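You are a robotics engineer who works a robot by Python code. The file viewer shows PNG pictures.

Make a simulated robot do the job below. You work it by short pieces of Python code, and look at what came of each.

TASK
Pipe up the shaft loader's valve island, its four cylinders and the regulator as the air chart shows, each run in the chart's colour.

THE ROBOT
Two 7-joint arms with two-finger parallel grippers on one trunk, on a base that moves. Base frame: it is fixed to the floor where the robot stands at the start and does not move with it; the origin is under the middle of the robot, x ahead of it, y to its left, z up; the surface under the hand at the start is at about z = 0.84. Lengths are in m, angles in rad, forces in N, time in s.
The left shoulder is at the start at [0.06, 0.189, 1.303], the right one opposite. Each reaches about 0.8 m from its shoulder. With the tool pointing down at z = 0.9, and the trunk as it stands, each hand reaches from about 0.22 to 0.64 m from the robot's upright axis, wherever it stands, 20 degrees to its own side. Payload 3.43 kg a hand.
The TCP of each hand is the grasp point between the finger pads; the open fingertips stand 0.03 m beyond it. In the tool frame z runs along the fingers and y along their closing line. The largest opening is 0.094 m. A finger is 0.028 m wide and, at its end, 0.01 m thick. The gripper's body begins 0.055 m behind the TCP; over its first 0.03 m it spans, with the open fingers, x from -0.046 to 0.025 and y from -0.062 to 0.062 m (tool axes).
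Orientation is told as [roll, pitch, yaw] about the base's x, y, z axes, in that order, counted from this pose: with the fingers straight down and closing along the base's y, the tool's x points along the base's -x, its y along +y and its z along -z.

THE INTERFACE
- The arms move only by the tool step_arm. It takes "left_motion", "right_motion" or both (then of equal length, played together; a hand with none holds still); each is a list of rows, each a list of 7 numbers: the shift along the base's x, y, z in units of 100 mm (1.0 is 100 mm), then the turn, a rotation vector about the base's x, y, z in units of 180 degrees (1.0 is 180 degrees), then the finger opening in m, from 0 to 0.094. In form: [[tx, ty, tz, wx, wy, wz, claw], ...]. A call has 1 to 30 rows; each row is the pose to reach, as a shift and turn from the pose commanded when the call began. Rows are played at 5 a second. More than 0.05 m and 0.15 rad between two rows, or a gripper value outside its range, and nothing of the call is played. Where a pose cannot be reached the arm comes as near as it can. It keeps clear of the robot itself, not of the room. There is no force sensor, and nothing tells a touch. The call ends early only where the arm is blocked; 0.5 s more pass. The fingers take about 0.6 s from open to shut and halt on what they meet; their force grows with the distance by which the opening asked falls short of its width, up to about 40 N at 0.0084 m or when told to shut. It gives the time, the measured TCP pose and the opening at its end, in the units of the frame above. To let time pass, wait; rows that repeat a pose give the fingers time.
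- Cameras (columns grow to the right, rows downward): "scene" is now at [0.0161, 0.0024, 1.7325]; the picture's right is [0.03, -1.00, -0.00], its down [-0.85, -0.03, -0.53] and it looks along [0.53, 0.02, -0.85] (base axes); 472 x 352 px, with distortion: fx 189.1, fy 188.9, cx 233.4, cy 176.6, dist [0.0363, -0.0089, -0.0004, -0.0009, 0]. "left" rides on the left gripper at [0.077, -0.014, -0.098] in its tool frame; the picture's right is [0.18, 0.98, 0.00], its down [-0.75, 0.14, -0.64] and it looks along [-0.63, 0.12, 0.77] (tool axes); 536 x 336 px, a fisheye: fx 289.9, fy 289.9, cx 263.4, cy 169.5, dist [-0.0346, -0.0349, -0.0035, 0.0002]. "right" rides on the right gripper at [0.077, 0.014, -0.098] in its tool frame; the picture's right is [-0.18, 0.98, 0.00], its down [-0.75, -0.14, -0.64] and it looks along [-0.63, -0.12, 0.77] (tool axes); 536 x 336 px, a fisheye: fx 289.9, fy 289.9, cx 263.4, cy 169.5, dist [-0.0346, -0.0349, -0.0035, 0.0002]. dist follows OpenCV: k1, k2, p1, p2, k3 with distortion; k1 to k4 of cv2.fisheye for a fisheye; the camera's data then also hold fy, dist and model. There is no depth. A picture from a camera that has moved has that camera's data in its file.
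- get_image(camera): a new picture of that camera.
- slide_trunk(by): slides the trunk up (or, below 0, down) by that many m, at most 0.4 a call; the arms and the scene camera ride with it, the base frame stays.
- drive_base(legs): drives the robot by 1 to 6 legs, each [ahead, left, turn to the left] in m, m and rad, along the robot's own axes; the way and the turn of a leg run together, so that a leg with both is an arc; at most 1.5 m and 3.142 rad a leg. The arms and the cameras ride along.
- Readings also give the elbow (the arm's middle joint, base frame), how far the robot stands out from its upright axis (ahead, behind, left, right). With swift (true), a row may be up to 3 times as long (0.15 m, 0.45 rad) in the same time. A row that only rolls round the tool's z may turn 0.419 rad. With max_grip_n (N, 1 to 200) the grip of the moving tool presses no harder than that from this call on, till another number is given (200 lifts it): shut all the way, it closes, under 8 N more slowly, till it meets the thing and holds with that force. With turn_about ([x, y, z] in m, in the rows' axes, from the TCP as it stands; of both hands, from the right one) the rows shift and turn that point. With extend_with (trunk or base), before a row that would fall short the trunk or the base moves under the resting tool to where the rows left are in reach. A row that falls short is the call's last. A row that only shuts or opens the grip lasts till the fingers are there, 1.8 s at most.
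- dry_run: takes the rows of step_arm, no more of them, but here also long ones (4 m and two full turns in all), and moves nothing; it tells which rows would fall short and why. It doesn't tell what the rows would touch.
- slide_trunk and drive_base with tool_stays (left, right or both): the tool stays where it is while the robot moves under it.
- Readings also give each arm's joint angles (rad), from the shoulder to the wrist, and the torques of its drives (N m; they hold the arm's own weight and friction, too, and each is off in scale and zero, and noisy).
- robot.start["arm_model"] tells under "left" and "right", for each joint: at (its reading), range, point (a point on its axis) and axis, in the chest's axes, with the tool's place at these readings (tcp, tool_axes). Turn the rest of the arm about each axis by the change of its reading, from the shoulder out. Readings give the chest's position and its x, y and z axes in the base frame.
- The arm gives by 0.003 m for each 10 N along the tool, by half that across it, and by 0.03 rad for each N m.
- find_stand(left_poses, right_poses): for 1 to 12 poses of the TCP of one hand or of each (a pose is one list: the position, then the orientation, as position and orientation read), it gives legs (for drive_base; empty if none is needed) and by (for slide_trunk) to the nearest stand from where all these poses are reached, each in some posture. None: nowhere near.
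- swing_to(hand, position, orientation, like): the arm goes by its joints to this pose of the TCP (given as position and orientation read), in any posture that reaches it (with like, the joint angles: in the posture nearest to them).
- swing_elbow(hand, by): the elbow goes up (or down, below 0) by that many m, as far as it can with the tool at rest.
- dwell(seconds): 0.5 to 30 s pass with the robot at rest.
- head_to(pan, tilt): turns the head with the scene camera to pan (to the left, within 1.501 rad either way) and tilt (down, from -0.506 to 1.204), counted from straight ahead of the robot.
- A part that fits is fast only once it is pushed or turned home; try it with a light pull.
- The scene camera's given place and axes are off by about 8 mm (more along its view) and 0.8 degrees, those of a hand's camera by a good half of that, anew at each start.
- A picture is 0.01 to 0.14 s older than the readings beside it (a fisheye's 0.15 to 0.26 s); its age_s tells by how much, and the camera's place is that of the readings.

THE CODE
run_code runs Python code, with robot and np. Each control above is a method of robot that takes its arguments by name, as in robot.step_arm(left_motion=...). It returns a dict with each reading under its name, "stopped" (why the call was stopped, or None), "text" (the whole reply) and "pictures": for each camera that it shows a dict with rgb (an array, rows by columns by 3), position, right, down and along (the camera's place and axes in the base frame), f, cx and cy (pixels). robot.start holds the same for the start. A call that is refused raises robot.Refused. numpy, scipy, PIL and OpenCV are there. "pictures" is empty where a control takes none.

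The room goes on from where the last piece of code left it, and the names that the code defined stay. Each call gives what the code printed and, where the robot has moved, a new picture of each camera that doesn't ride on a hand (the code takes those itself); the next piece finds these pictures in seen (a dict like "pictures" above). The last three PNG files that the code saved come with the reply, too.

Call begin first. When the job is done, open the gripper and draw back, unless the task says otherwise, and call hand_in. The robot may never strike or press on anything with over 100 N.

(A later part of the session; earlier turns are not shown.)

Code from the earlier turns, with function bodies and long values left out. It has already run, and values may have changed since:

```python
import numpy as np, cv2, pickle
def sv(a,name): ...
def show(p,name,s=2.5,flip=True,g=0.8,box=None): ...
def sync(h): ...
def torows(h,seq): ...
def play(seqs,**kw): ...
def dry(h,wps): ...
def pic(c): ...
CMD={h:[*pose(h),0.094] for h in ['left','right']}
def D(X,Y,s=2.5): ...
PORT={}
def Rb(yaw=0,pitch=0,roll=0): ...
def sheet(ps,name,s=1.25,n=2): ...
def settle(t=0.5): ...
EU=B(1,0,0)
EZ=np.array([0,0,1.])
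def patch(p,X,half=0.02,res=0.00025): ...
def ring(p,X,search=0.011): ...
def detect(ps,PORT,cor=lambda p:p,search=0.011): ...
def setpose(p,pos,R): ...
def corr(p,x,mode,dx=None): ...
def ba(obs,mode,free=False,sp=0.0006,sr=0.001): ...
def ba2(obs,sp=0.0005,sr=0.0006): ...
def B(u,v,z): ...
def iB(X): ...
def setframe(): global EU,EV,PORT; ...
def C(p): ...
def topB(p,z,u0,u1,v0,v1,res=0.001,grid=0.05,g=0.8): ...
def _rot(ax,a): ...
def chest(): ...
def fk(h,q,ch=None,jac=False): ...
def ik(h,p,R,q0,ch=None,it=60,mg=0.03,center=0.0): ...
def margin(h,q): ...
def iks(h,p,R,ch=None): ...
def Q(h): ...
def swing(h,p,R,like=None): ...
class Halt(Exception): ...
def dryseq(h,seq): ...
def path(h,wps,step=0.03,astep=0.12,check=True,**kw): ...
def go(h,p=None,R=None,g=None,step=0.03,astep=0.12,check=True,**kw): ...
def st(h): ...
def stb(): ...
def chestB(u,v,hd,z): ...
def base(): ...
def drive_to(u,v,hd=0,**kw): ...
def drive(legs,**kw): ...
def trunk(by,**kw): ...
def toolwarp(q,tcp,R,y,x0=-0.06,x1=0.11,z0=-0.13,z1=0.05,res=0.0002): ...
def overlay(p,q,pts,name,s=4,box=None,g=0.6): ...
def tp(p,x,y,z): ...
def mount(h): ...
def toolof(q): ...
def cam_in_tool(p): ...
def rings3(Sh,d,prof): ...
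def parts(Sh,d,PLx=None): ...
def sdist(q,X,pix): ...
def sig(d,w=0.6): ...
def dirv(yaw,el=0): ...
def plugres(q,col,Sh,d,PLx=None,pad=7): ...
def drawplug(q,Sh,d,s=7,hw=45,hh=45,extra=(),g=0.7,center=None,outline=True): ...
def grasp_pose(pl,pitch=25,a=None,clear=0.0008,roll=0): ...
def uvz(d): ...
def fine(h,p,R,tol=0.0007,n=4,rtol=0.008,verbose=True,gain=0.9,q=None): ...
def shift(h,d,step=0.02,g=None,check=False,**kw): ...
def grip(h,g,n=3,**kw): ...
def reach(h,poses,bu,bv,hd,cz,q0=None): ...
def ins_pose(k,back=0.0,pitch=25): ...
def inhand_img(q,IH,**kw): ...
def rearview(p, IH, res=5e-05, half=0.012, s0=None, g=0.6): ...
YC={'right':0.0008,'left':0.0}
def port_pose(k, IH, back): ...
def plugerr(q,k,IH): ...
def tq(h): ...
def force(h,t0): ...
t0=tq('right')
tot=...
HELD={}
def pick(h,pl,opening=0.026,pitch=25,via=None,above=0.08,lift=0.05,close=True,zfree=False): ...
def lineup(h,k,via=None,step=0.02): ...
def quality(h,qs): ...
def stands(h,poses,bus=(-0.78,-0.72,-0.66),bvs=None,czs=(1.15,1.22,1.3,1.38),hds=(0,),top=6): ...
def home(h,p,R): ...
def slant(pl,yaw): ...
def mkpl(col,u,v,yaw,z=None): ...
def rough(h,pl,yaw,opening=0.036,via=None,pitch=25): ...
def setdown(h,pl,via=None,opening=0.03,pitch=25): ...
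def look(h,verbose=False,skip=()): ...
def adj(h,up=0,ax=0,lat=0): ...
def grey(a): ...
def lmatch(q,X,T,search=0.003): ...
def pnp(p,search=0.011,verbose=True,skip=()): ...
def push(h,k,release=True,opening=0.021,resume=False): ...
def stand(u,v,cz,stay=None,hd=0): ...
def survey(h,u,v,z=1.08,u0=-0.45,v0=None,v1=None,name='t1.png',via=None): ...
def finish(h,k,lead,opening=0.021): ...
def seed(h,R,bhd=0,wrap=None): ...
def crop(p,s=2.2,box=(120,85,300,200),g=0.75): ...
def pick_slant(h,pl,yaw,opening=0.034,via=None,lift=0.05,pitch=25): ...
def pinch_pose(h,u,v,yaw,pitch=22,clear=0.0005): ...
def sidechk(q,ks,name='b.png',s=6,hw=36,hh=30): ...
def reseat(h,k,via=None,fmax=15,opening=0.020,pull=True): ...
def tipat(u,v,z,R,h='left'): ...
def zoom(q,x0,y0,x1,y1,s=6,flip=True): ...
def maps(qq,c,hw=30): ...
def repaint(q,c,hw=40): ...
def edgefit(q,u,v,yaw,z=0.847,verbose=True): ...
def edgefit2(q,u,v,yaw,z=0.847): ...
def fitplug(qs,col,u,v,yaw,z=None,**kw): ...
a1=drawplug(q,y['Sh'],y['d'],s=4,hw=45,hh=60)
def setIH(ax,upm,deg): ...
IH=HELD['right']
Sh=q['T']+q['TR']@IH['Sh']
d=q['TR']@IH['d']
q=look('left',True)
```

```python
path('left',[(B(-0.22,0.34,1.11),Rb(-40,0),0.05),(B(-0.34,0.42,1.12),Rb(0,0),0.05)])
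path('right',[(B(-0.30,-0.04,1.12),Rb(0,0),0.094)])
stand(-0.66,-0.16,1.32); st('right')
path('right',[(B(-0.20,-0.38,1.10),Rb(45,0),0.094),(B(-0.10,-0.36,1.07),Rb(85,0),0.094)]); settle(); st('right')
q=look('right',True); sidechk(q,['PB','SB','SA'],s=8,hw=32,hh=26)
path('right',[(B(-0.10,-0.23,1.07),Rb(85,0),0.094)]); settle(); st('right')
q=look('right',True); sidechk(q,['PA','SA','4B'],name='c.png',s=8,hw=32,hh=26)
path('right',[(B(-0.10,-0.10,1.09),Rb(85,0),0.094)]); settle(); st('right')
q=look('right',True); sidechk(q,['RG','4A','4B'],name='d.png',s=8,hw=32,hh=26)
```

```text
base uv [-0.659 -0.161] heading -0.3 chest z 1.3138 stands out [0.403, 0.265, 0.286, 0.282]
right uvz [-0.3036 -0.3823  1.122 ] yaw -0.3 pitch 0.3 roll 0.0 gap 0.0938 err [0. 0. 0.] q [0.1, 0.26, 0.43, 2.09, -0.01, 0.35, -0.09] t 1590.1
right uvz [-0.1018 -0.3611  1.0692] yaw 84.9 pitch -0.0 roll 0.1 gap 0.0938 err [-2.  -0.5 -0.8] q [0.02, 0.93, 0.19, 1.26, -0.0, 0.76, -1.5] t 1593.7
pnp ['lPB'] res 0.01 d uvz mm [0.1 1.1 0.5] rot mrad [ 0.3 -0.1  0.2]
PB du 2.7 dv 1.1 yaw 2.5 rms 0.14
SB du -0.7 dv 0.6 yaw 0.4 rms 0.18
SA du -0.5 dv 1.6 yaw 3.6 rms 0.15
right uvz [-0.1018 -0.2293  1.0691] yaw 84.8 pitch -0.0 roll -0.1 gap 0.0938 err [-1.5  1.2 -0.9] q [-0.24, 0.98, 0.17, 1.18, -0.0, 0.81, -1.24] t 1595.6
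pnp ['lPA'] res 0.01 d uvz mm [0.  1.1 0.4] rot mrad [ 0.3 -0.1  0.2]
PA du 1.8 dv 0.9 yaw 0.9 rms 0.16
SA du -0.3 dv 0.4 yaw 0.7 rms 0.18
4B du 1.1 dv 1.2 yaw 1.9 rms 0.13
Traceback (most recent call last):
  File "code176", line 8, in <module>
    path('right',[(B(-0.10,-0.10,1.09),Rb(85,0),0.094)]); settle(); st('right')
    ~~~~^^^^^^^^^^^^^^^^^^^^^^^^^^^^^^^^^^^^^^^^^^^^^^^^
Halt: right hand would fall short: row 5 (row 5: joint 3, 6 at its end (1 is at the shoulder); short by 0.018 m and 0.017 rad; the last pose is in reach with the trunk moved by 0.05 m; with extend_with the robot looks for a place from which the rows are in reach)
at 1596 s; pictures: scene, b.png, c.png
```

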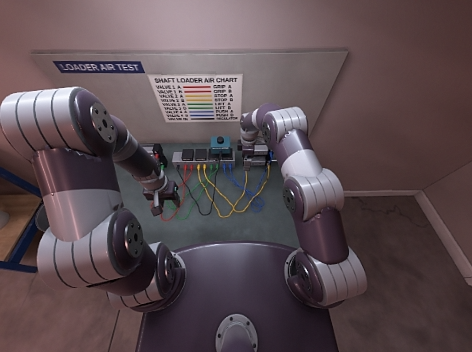

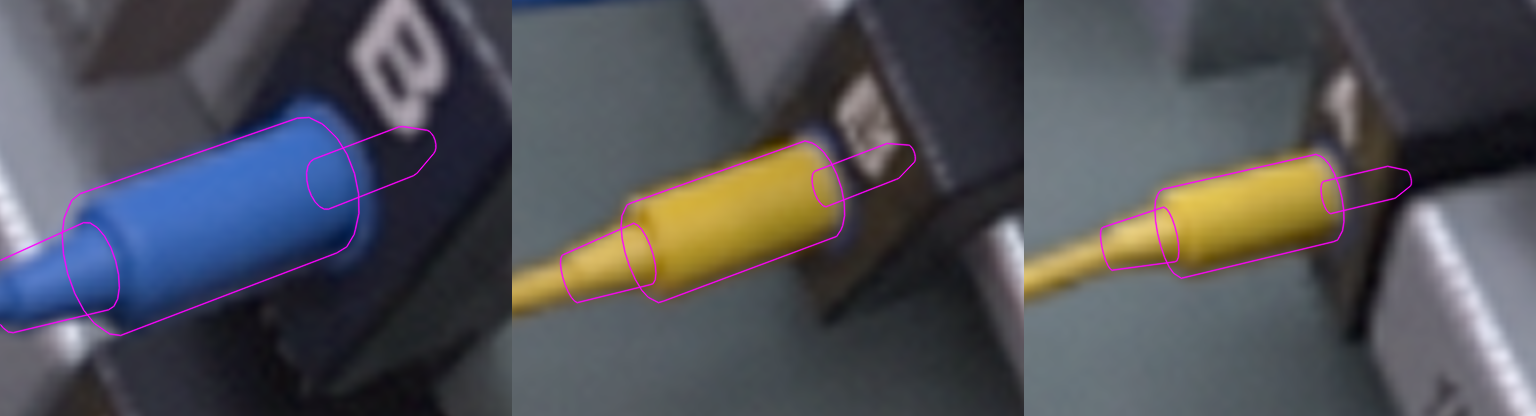

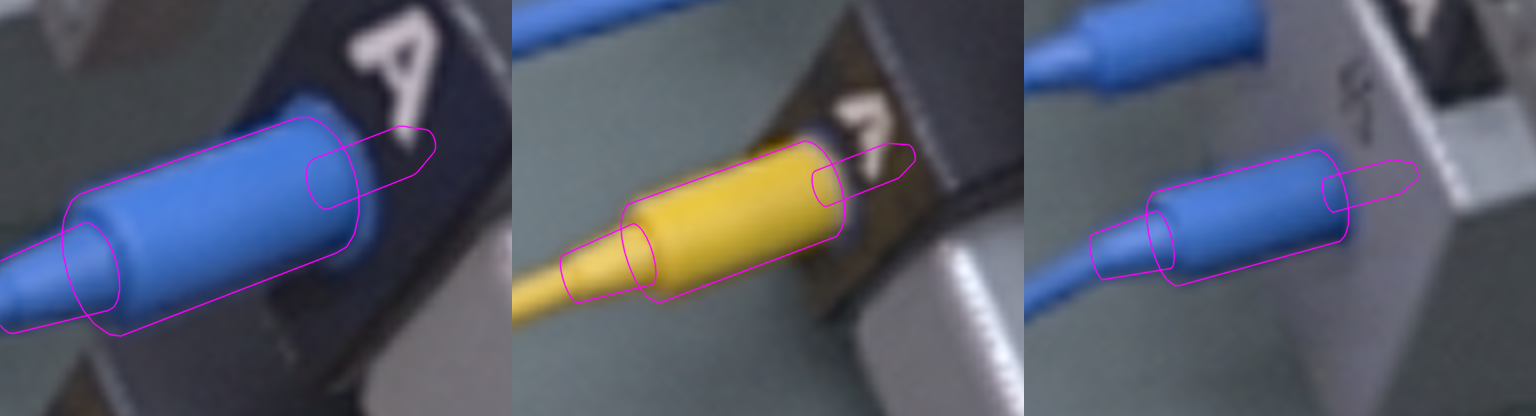

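```python
path('right',[(B(-0.13,-0.22,1.09),Rb(85,0),0.094)])
stand(-0.66,0.06,1.35,'right')
path('right',[(B(-0.10,-0.10,1.09),Rb(85,0),0.094)]); settle(); st('right')
q=look('right',True); sidechk(q,['RG','4A','4B'],name='d.png',s=8,hw=32,hh=26)
path('right',[(B(-0.16,-0.10,1.10),Rb(40,5),0.05),(B(-0.15,-0.10,1.09),Rb(0,22),0.02)])
c=iB(CMD['left'][0]); path('left',[(B(c[0]-0.02,c[1],1.06),Rb(0,5))])
stand(-0.70,0.06,1.20,'right')
h='right';k='RG'
p,R=ins_pose(k,0); p=p-EZ*0.002-EU*0.003-R[:,1]*YC[h]
path(h,[(p+EZ*0.05-EU*0.02,R,0.021),(p+EZ*0.022-EU*0.003,R,0.021)],step=0.02); settle()
q=fine(h,p+EZ*0.022-EU*0.003,R,tol=0.0006,verbose=False)
shift(h,-EZ*0.022+EU*0.001,step=0.008); settle(); q=fine(h,p,R,tol=0.0007,n=2,verbose=False); a1=drawplug(q,PORT[k],EU,s=6,hw=30,hh=40)
t0=tq(h); print('gap',grip(h,0.0,4)); settle(); q=look(h); u0=iB(q['T'])[0]; print('closed',np.round(force(h,t0),1))
tot=0
for d in (-0.0015,-0.001,-0.001):
    shift(h,EU*d,step=0.003); tot+=d; settle(); q=look(h); F=force(h,t0); print('  cmd %.1f moved %.1f'%(tot*1000,(iB(q['T'])[0]-u0)*1000),np.round(F,1))
    if F[0]<-4.5: break
shift(h,EU*(-tot+0.003),step=0.003); settle(); q=look(h); print('  press moved %.1f'%((iB(q['T'])[0]-u0)*1000),np.round(force(h,t0),1))
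shift(h,-EU*0.003,step=0.003); settle()
grip(h,0.021,3); shift(h,-EU*0.012+EZ*0.04,step=0.012); settle(); q=look(h)
sv(np.hstack([a1,drawplug(q,PORT[k],EU,s=6,hw=30,hh=40),drawplug(q,PORT[k],EU,s=6,hw=30,hh=40,outline=False)]),'push.png')
```

```text
base uv [-0.662  0.059] heading -0.3 chest z 1.3474 stands out [0.594, 0.265, 0.287, 0.385]
right uvz [-0.1007 -0.0984  1.0893] yaw 84.8 pitch -0.0 roll -0.1 gap 0.0938 err [-0.2  1.7 -0.7] q [-0.07, 0.97, 0.19, 1.22, -0.0, 0.76, -1.42] t 1604.8
pnp: no marks
edgefit u -0.0010 v -0.1016 yaw -2.6 score 0.173
RG du -0.6 dv -1.4 yaw -2.6 rms 0.10
4A du 0.1 dv -0.6 yaw 0.5 rms 0.13
4B du 0.1 dv -0.4 yaw 0.5 rms 0.13
base uv [-0.701  0.056] heading 0.1 chest z 1.3596 stands out [0.574, 0.258, 0.29, 0.261]
Traceback (most recent call last):
  File "code177", line 10, in <module>
    path(h,[(p+EZ*0.05-EU*0.02,R,0.021),(p+EZ*0.022-EU*0.003,R,0.021)],step=0.02); settle()
    ~~~~^^^^^^^^^^^^^^^^^^^^^^^^^^^^^^^^^^^^^^^^^^^^^^^^^^^^^^^^^^^^^^^^^^^^^^^^^
Halt: right hand would fall short: row 2, 3, 4, 5, 6, 7, 8 (row 2: joint 5 at its end (1 is at the shoulder); short by 0.017 m and 0.0 rad; another posture of the arm reaches the last pose; with extend_with the robot looks for a place from which the rows are in reach)
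at 1614 s; pictures: scene, d.png
```

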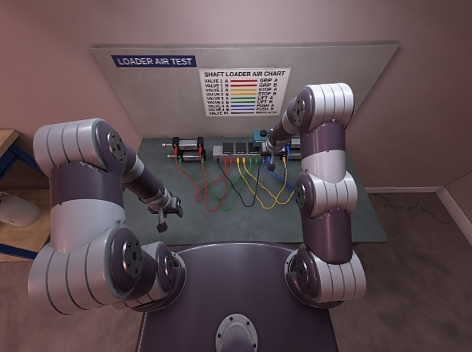

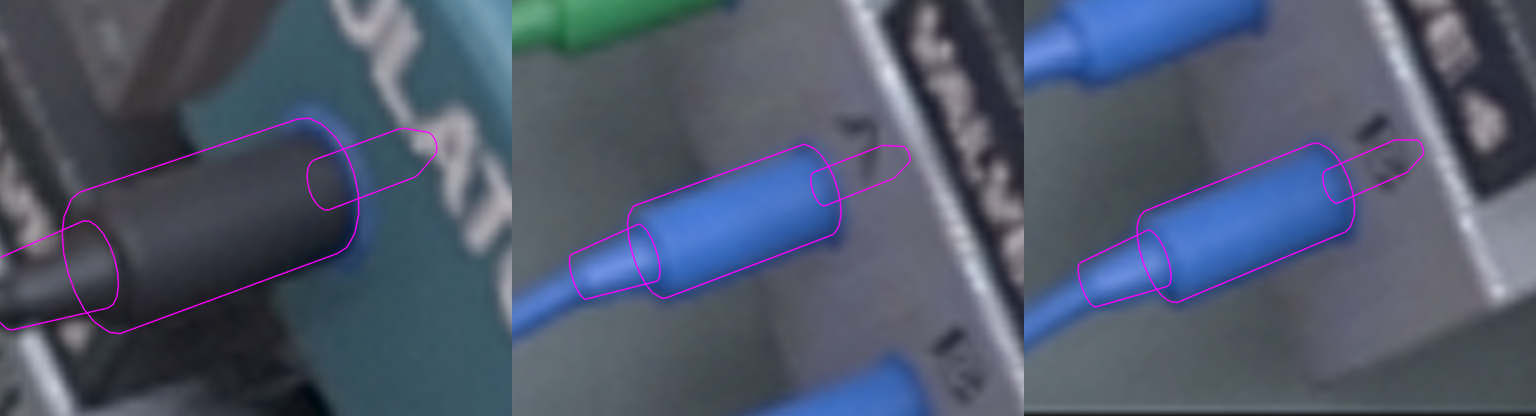

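```python
st('right')
drive_to(-0.85,0.06,0); st('right')
home('right',B(-0.32,-0.11,1.07),Rb(0,10))
drive_to(-0.70,0.06,0); st('right')
path(h,[(p+EZ*0.05-EU*0.02,R,0.021),(p+EZ*0.022-EU*0.003,R,0.021)],step=0.02); settle(); st('right')
q=fine(h,p+EZ*0.022-EU*0.003,R,tol=0.0006,verbose=False)
shift(h,-EZ*0.022+EU*0.001,step=0.008); settle(); q=fine(h,p,R,tol=0.0007,n=2,verbose=False); a1=drawplug(q,PORT[k],EU,s=6,hw=30,hh=40)
t0=tq(h); print('gap',grip(h,0.0,4)); settle(); q=look(h); u0=iB(q['T'])[0]; print('closed',np.round(force(h,t0),1))
tot=0
for d in (-0.0015,-0.001,-0.001):
    shift(h,EU*d,step=0.003); tot+=d; settle(); q=look(h); F=force(h,t0); print('  cmd %.1f moved %.1f'%(tot*1000,(iB(q['T'])[0]-u0)*1000),np.round(F,1))
    if F[0]<-4.5: break
shift(h,EU*(-tot+0.003),step=0.003); settle(); q=look(h); print('  press moved %.1f'%((iB(q['T'])[0]-u0)*1000),np.round(force(h,t0),1))
shift(h,-EU*0.003,step=0.003); settle()
grip(h,0.021,3); shift(h,-EU*0.012+EZ*0.04,step=0.012); settle(); q=look(h)
sv(np.hstack([a1,drawplug(q,PORT[k],EU,s=6,hw=30,hh=40),drawplug(q,PORT[k],EU,s=6,hw=30,hh=40,outline=False)]),'push.png')
```

```text
right uvz [-0.1504 -0.0981  1.0902] yaw 0.4 pitch 22.0 roll -0.2 gap 0.0203 err [0. 0. 0.] q [-0.07, 0.94, -0.25, 1.97, 2.87, -0.11, -2.8] t 1614.0
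base uv [-0.844  0.064] heading 0.1 chest z 1.3116 stands out [0.574, 0.264, 0.289, 0.259]
right uvz [-0.2994 -0.0952  1.09  ] yaw 0.4 pitch 22.0 roll -0.2 gap 0.0203 err [0. 0. 0.] q [-0.07, 0.94, -0.25, 1.96, 2.87, -0.11, -2.8] t 1616.0
right uvz [-0.319  -0.1112  1.07  ] yaw -0.2 pitch 10.0 roll 0.1 gap 0.0203 err [ 0.6 -1.4  0. ] q [-0.03, 1.07, -0.48, 1.98, -0.01, 0.39, 0.04] t 1619.3
base uv [-0.703  0.058] heading 0.3 chest z 1.2915 stands out [0.566, 0.258, 0.289, 0.261]
right uvz [-0.17   -0.1139  1.0697] yaw -0.2 pitch 9.9 roll 0.1 gap 0.0203 err [0. 0. 0.] q [-0.03, 1.07, -0.48, 1.98, -0.01, 0.39, 0.05] t 1621.2
right uvz [-0.0341 -0.1012  1.0407] yaw -0.1 pitch 25.0 roll 0.0 gap 0.0203 err [-0.1 -0.1 -0.5] q [-0.05, 1.37, -0.46, 1.45, -0.07, 0.34, 0.12] t 1623.8
gap 0.0124
closed [-0.2 -0.9  0.6]
  cmd -1.5 moved -0.3 [-0.3 -1.  -1.3]
  cmd -2.5 moved -0.8 [-5.1  0.1  0.4]
  press moved -0.7 [ 6.3 -1.2 -0. ]
at 1636 s; pictures: scene, push.png
```

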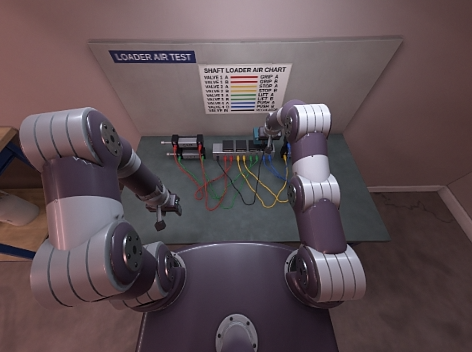

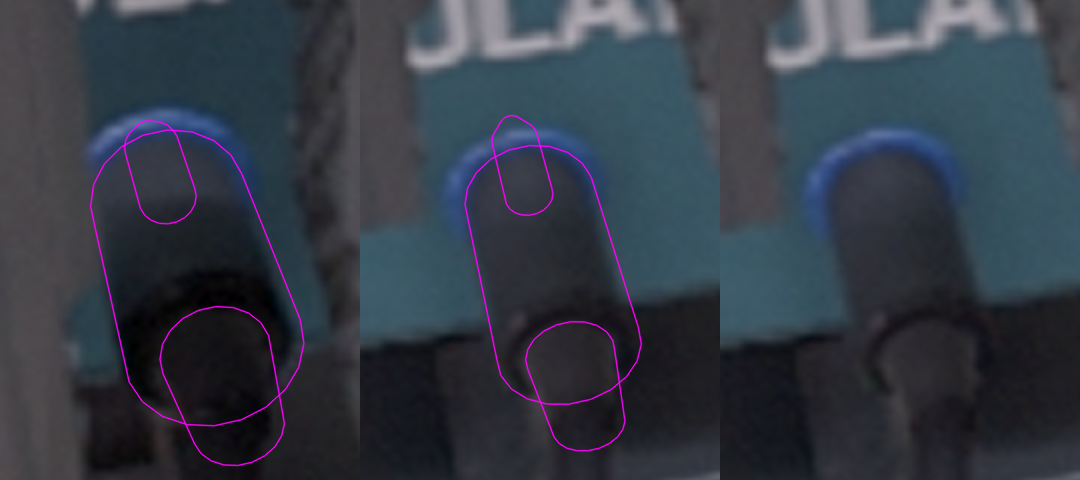

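```python
path(h,[(p+EZ*0.022-EU*0.003,R,0.021)],step=0.02); settle()
q=fine(h,p+EZ*0.022-EU*0.003,R,tol=0.0006,verbose=False)
shift(h,-EZ*0.022+EU*0.001,step=0.008); settle(); q=fine(h,p,R,tol=0.0007,n=2,verbose=False); a1=drawplug(q,PORT[k],EU,s=6,hw=30,hh=40)
t0=tq(h); print('gap',grip(h,0.0,4)); settle(); q=look(h); u0=iB(q['T'])[0]; print('closed',np.round(force(h,t0),1))
tot=0
for d in (0.003,0.002,0.0015,0.0015,0.0015):
    shift(h,EU*d,step=0.003); tot+=d; settle(); q=look(h); F=force(h,t0); mv=iB(q['T'])[0]-u0; print('  cmd %.1f moved %.1f'%(tot*1000,mv*1000),np.round(F,1))
    if F[0]>15: break
shift(h,-EU*max(0,tot-mv-0.0007),step=0.003); settle(); print(np.round(force(h,t0),1))
grip(h,0.021,3); settle(); shift(h,-EU*0.012+EZ*0.04,step=0.012); settle(); q=look(h)
sv(np.hstack([a1,drawplug(q,PORT[k],EU,s=6,hw=30,hh=40),drawplug(q,PORT[k],EU,s=6,hw=30,hh=40,outline=False)]),'push.png')
```

```text
gap 0.0121
closed [ 1.   1.6 -0.6]
  cmd 3.0 moved 0.3 [ 8.9  0.6 -4.2]
  cmd 5.0 moved 0.8 [10.8 -0.1 -4.6]
  cmd 6.5 moved 1.6 [13.5  0.9 -3.9]
  cmd 8.0 moved 2.3 [9.7 2.  0.4]
  cmd 9.5 moved 3.3 [13.6  1.  -2. ]
[-1.8  5.   1.7]
at 1654 s; pictures: scene, push.png
```

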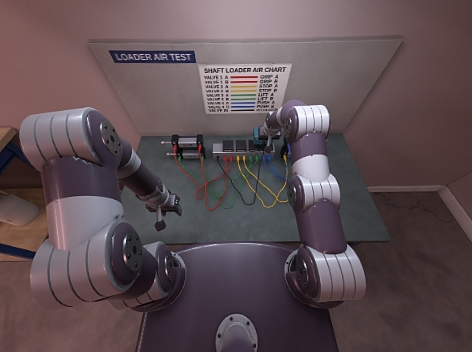

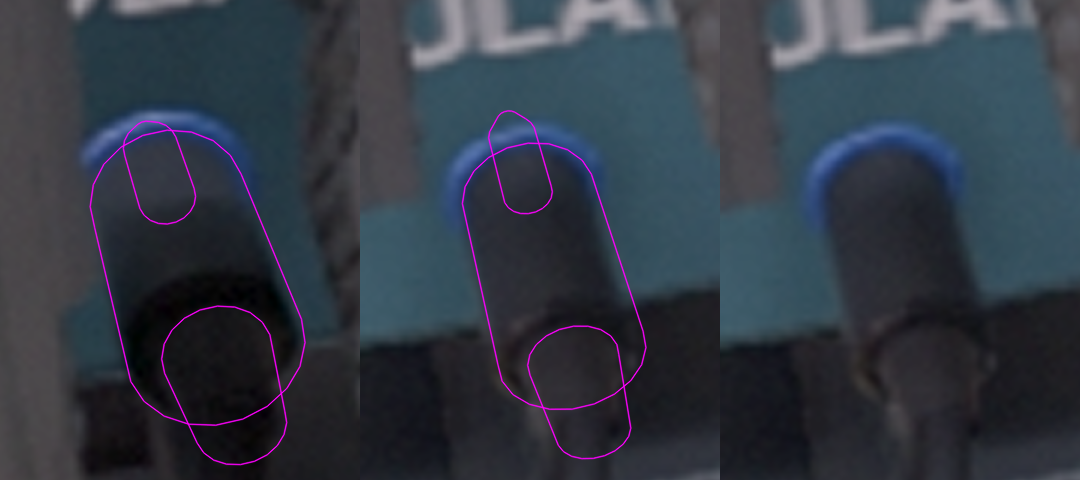

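```python
path('right',[(B(-0.16,-0.10,1.10),Rb(0,10),0.05)])
stand(-0.66,0.06,1.35,'right')
path('right',[(B(-0.15,-0.10,1.10),Rb(45,0),0.094),(B(-0.10,-0.10,1.09),Rb(85,0),0.094)]); settle(); st('right')
q=look('right',True); sidechk(q,['RG','4A','4B'],name='d.png',s=8,hw=32,hh=26)
path('right',[(B(-0.20,-0.10,1.13),Rb(40,0),0.094),(B(-0.30,-0.04,1.17),Rb(0,0),0.094)]); settle(); st('right')
q=look('right'); show(q,'a.png')
```

```text
base uv [-0.656  0.064] heading -0.1 chest z 1.3496 stands out [0.53, 0.265, 0.291, 0.26]
right uvz [-0.0996 -0.0993  1.0894] yaw 85.2 pitch -0.0 roll -0.1 gap 0.0939 err [ 0.6  0.6 -0.6] q [-0.06, 1.18, -0.26, 1.5, -0.0, 0.71, -1.43] t 1662.4
pnp: no marks
edgefit u -0.0014 v -0.1022 yaw -3.1 score 0.171
RG du -1.0 dv -1.9 yaw -3.1 rms 0.10
4A du -0.2 dv -1.3 yaw 0.5 rms 0.13
4B du -0.3 dv -1.1 yaw 0.3 rms 0.13
right uvz [-0.2994 -0.0388  1.1712] yaw 0.1 pitch -0.0 roll 0.0 gap 0.0939 err [1.  1.  1.2] q [-0.29, 0.53, -0.09, 2.32, -0.0, 0.38, 0.29] t 1666.0
at 1666 s; pictures: scene, d.png, a.png
```

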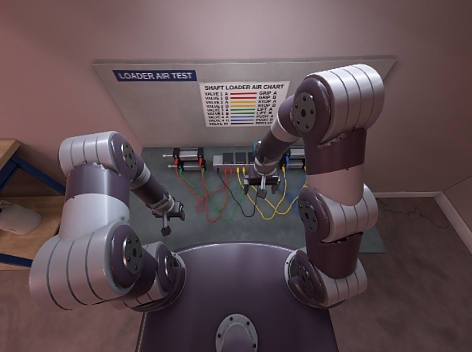

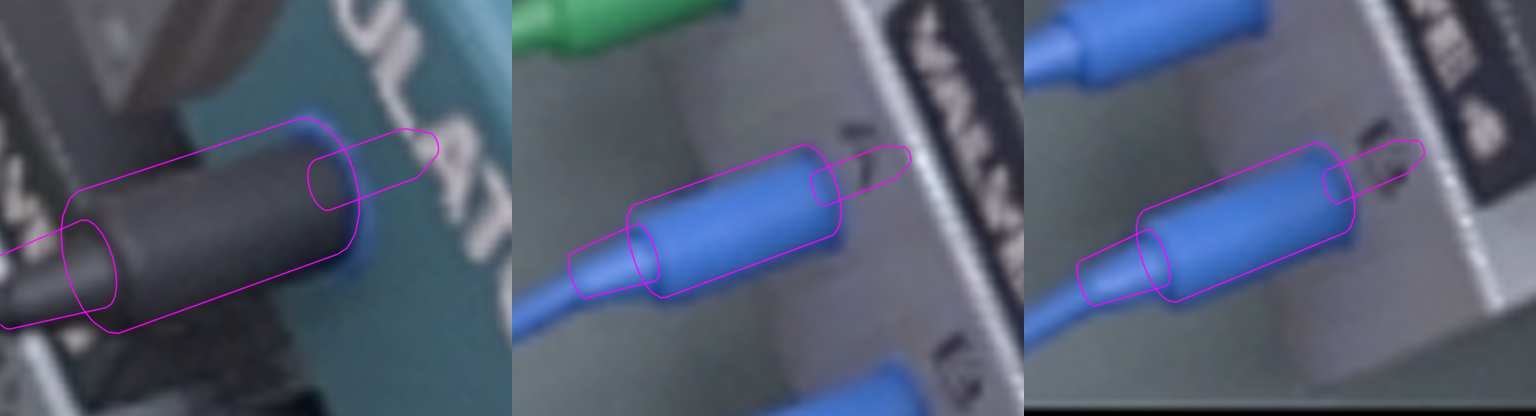

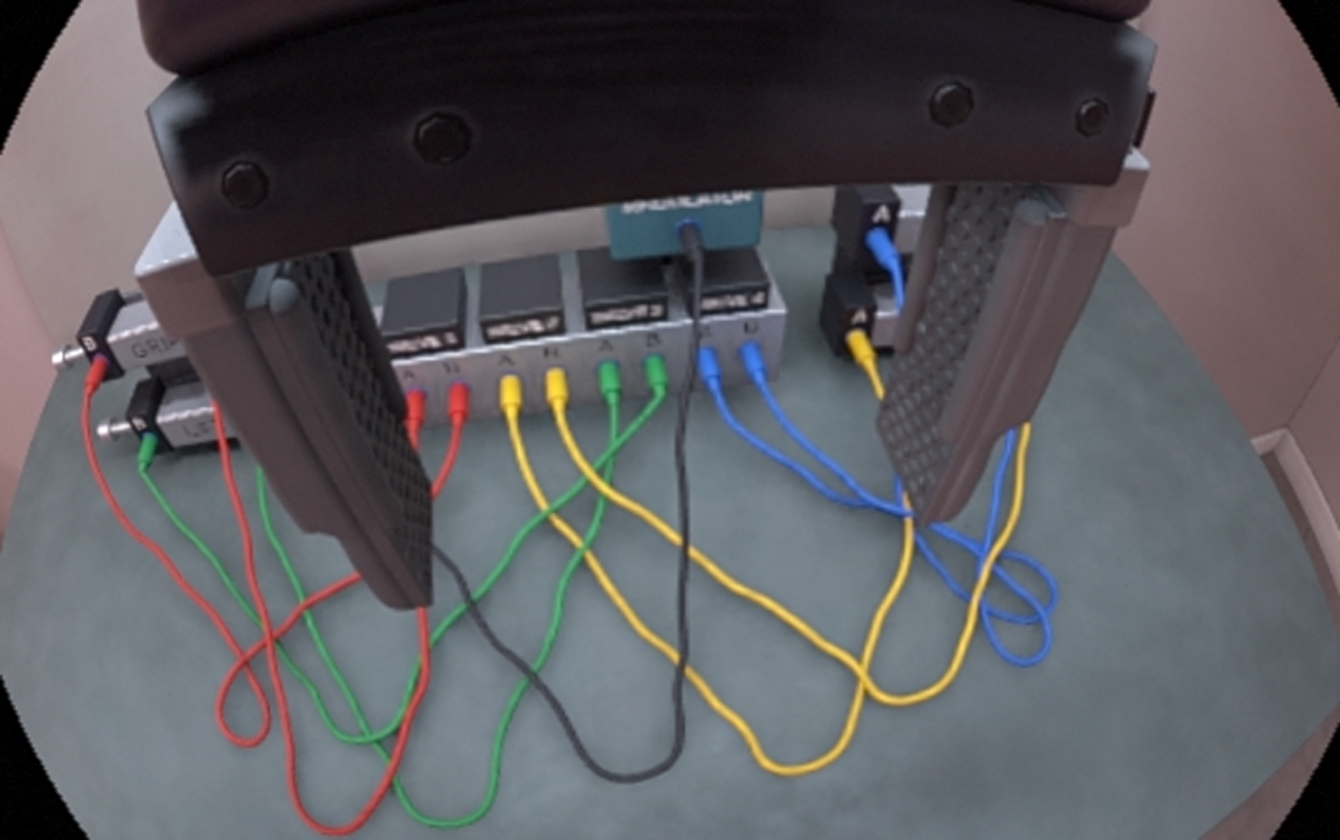

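```python
c=iB(CMD['left'][0]); path('left',[(B(c[0]-0.01,c[1]+0.05,1.15),Rb(0,5),0.094)])
drive_to(-0.85,0.03,0)
c=iB(CMD['right'][0]); path('right',[(B(c[0]+0.03,-0.30,1.17),Rb(0,5),0.094)]); settle()
robot.head_to(pan=0.0,tilt=0.75); robot.dwell(seconds=2)
p=pic('scene'); sv(zoom(p,130,90,350,260,s=6,flip=False),'a.png')
st('left'); st('right'); stb()
```

```text
base uv [-0.851  0.028] heading -0.1 chest z 1.3515 stands out [0.408, 0.256, 0.352, 0.27]
left uvz [-0.5621  0.3183  1.1504] yaw 0.7 pitch 4.9 roll 0.1 gap 0.0936 err [-0.7 -1.1 -0.5] q [0.45, -0.1, 0.85, 2.08, 0.15, 0.24, -0.59] t 1672.4
right uvz [-0.4599 -0.2994  1.1674] yaw -0.1 pitch 5.0 roll 0.1 gap 0.0939 err [ 0.9  0.4 -2.6] q [0.42, 0.57, -0.05, 2.19, 0.11, 0.35, -0.52] t 1672.4
base uv [-0.851  0.028] heading -0.1 chest z 1.3495 stands out [0.43, 0.256, 0.352, 0.39]
at 1676 s; pictures: scene, a.png
```

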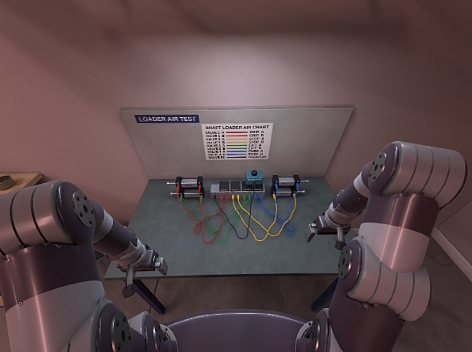

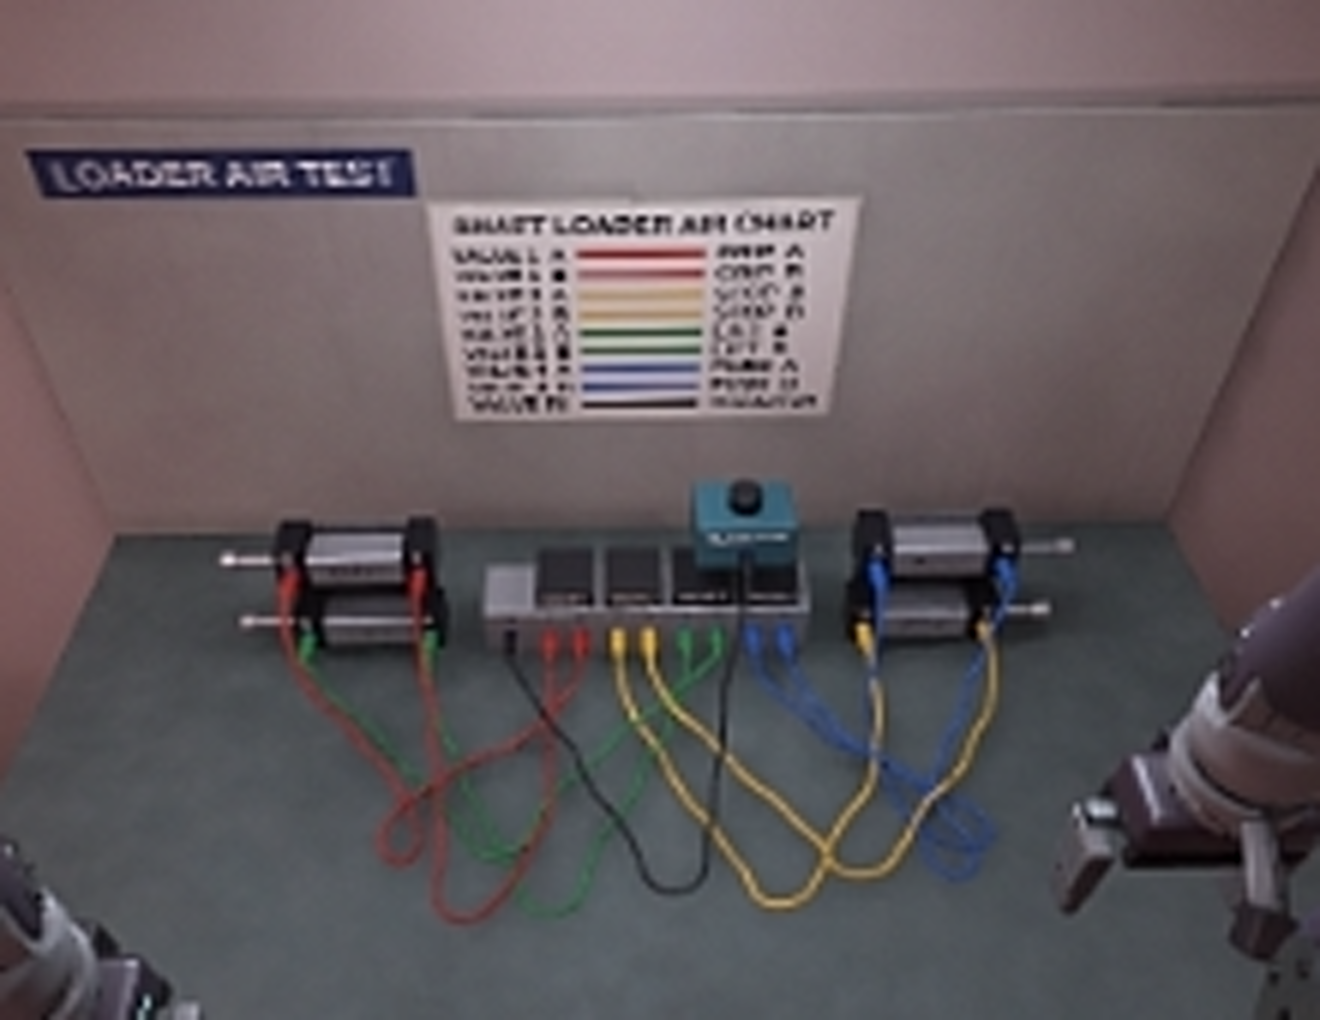

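```python
path('right',[(B(-0.38,-0.2,1.18),Rb(5,8)),(B(-0.22,-0.06,1.27),Rb(8,35)),(B(-0.14,-0.02,1.30),Rb(8,50))]); settle(); st('right')
q=look('right'); sv(zoom(q,150,70,390,260,s=5),'a.png')
path('right',[(B(-0.22,-0.06,1.27),Rb(8,35)),(B(-0.38,-0.2,1.18),Rb(5,8)),(B(-0.49,-0.25,1.17),Rb(0,3))]); settle(); st('right')
```

```text
right uvz [-0.1402 -0.0202  1.2976] yaw 8.1 pitch 49.8 roll -0.2 gap 0.0939 err [-0.2 -0.1 -2.4] q [-0.24, 0.91, -0.18, 1.39, -0.47, 0.17, 0.53] t 1680.5
right uvz [-0.4891 -0.2495  1.1696] yaw 0.3 pitch 3.0 roll -0.1 gap 0.0939 err [ 1.   0.2 -0.4] q [0.3, 0.41, 0.11, 2.26, 0.05, 0.31, -0.35] t 1685.2
at 1685 s; pictures: scene, a.png
```

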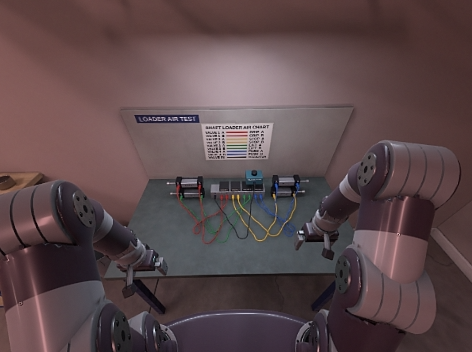

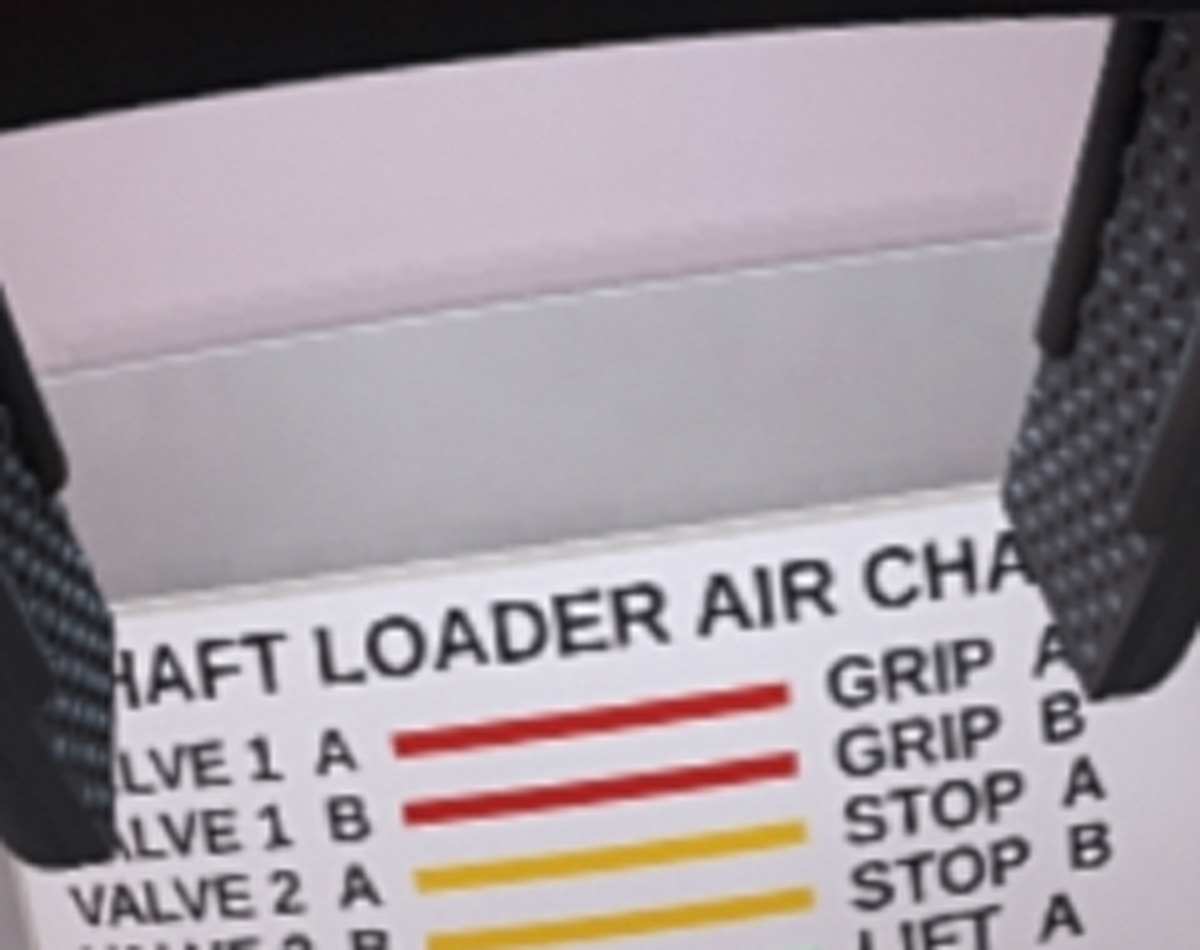

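```python
sv(zoom(q,130,170,410,336,s=5),'a.png')
```

```text
at 1685 s; pictures: a.png
```

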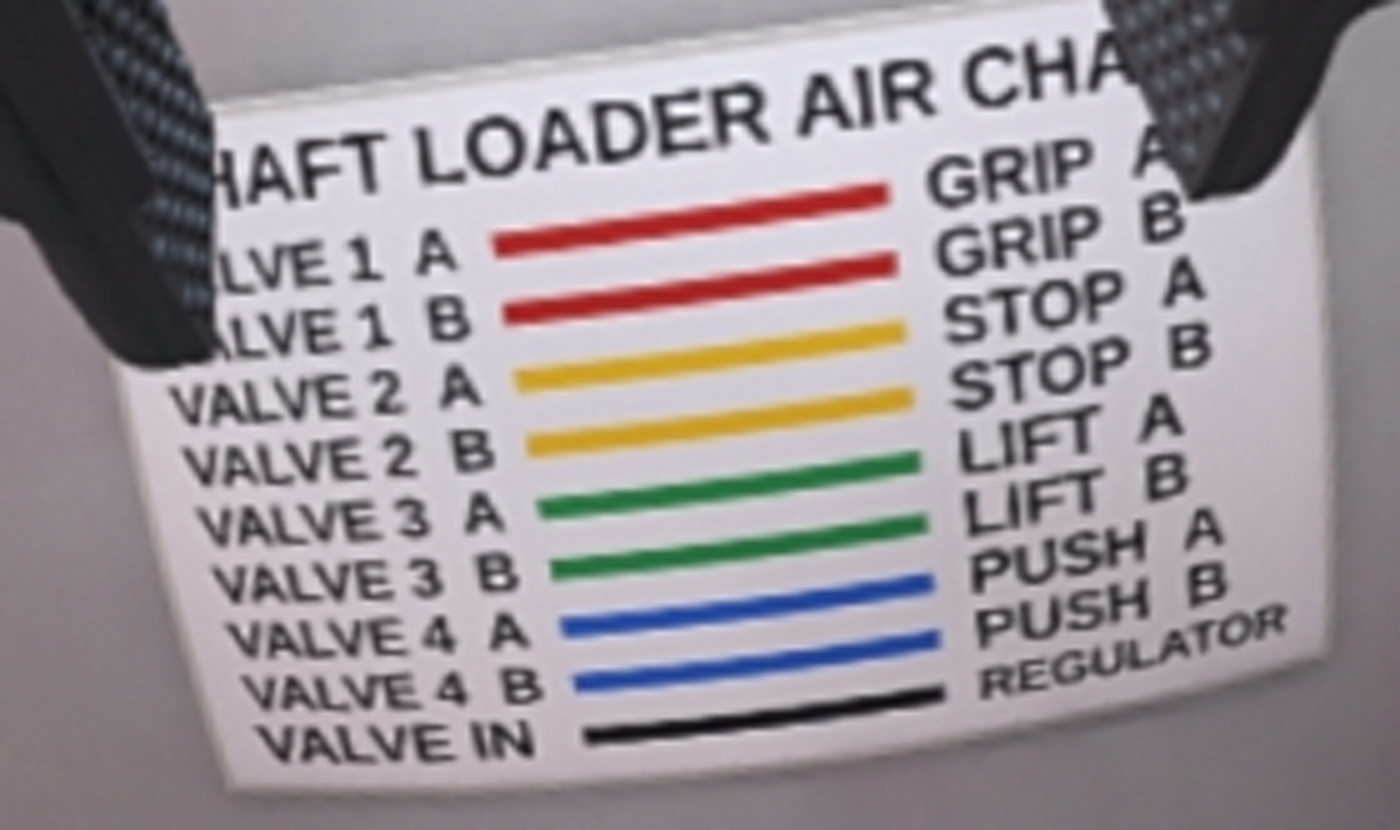

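Request:
hand_in()

```text
Handed in.
```

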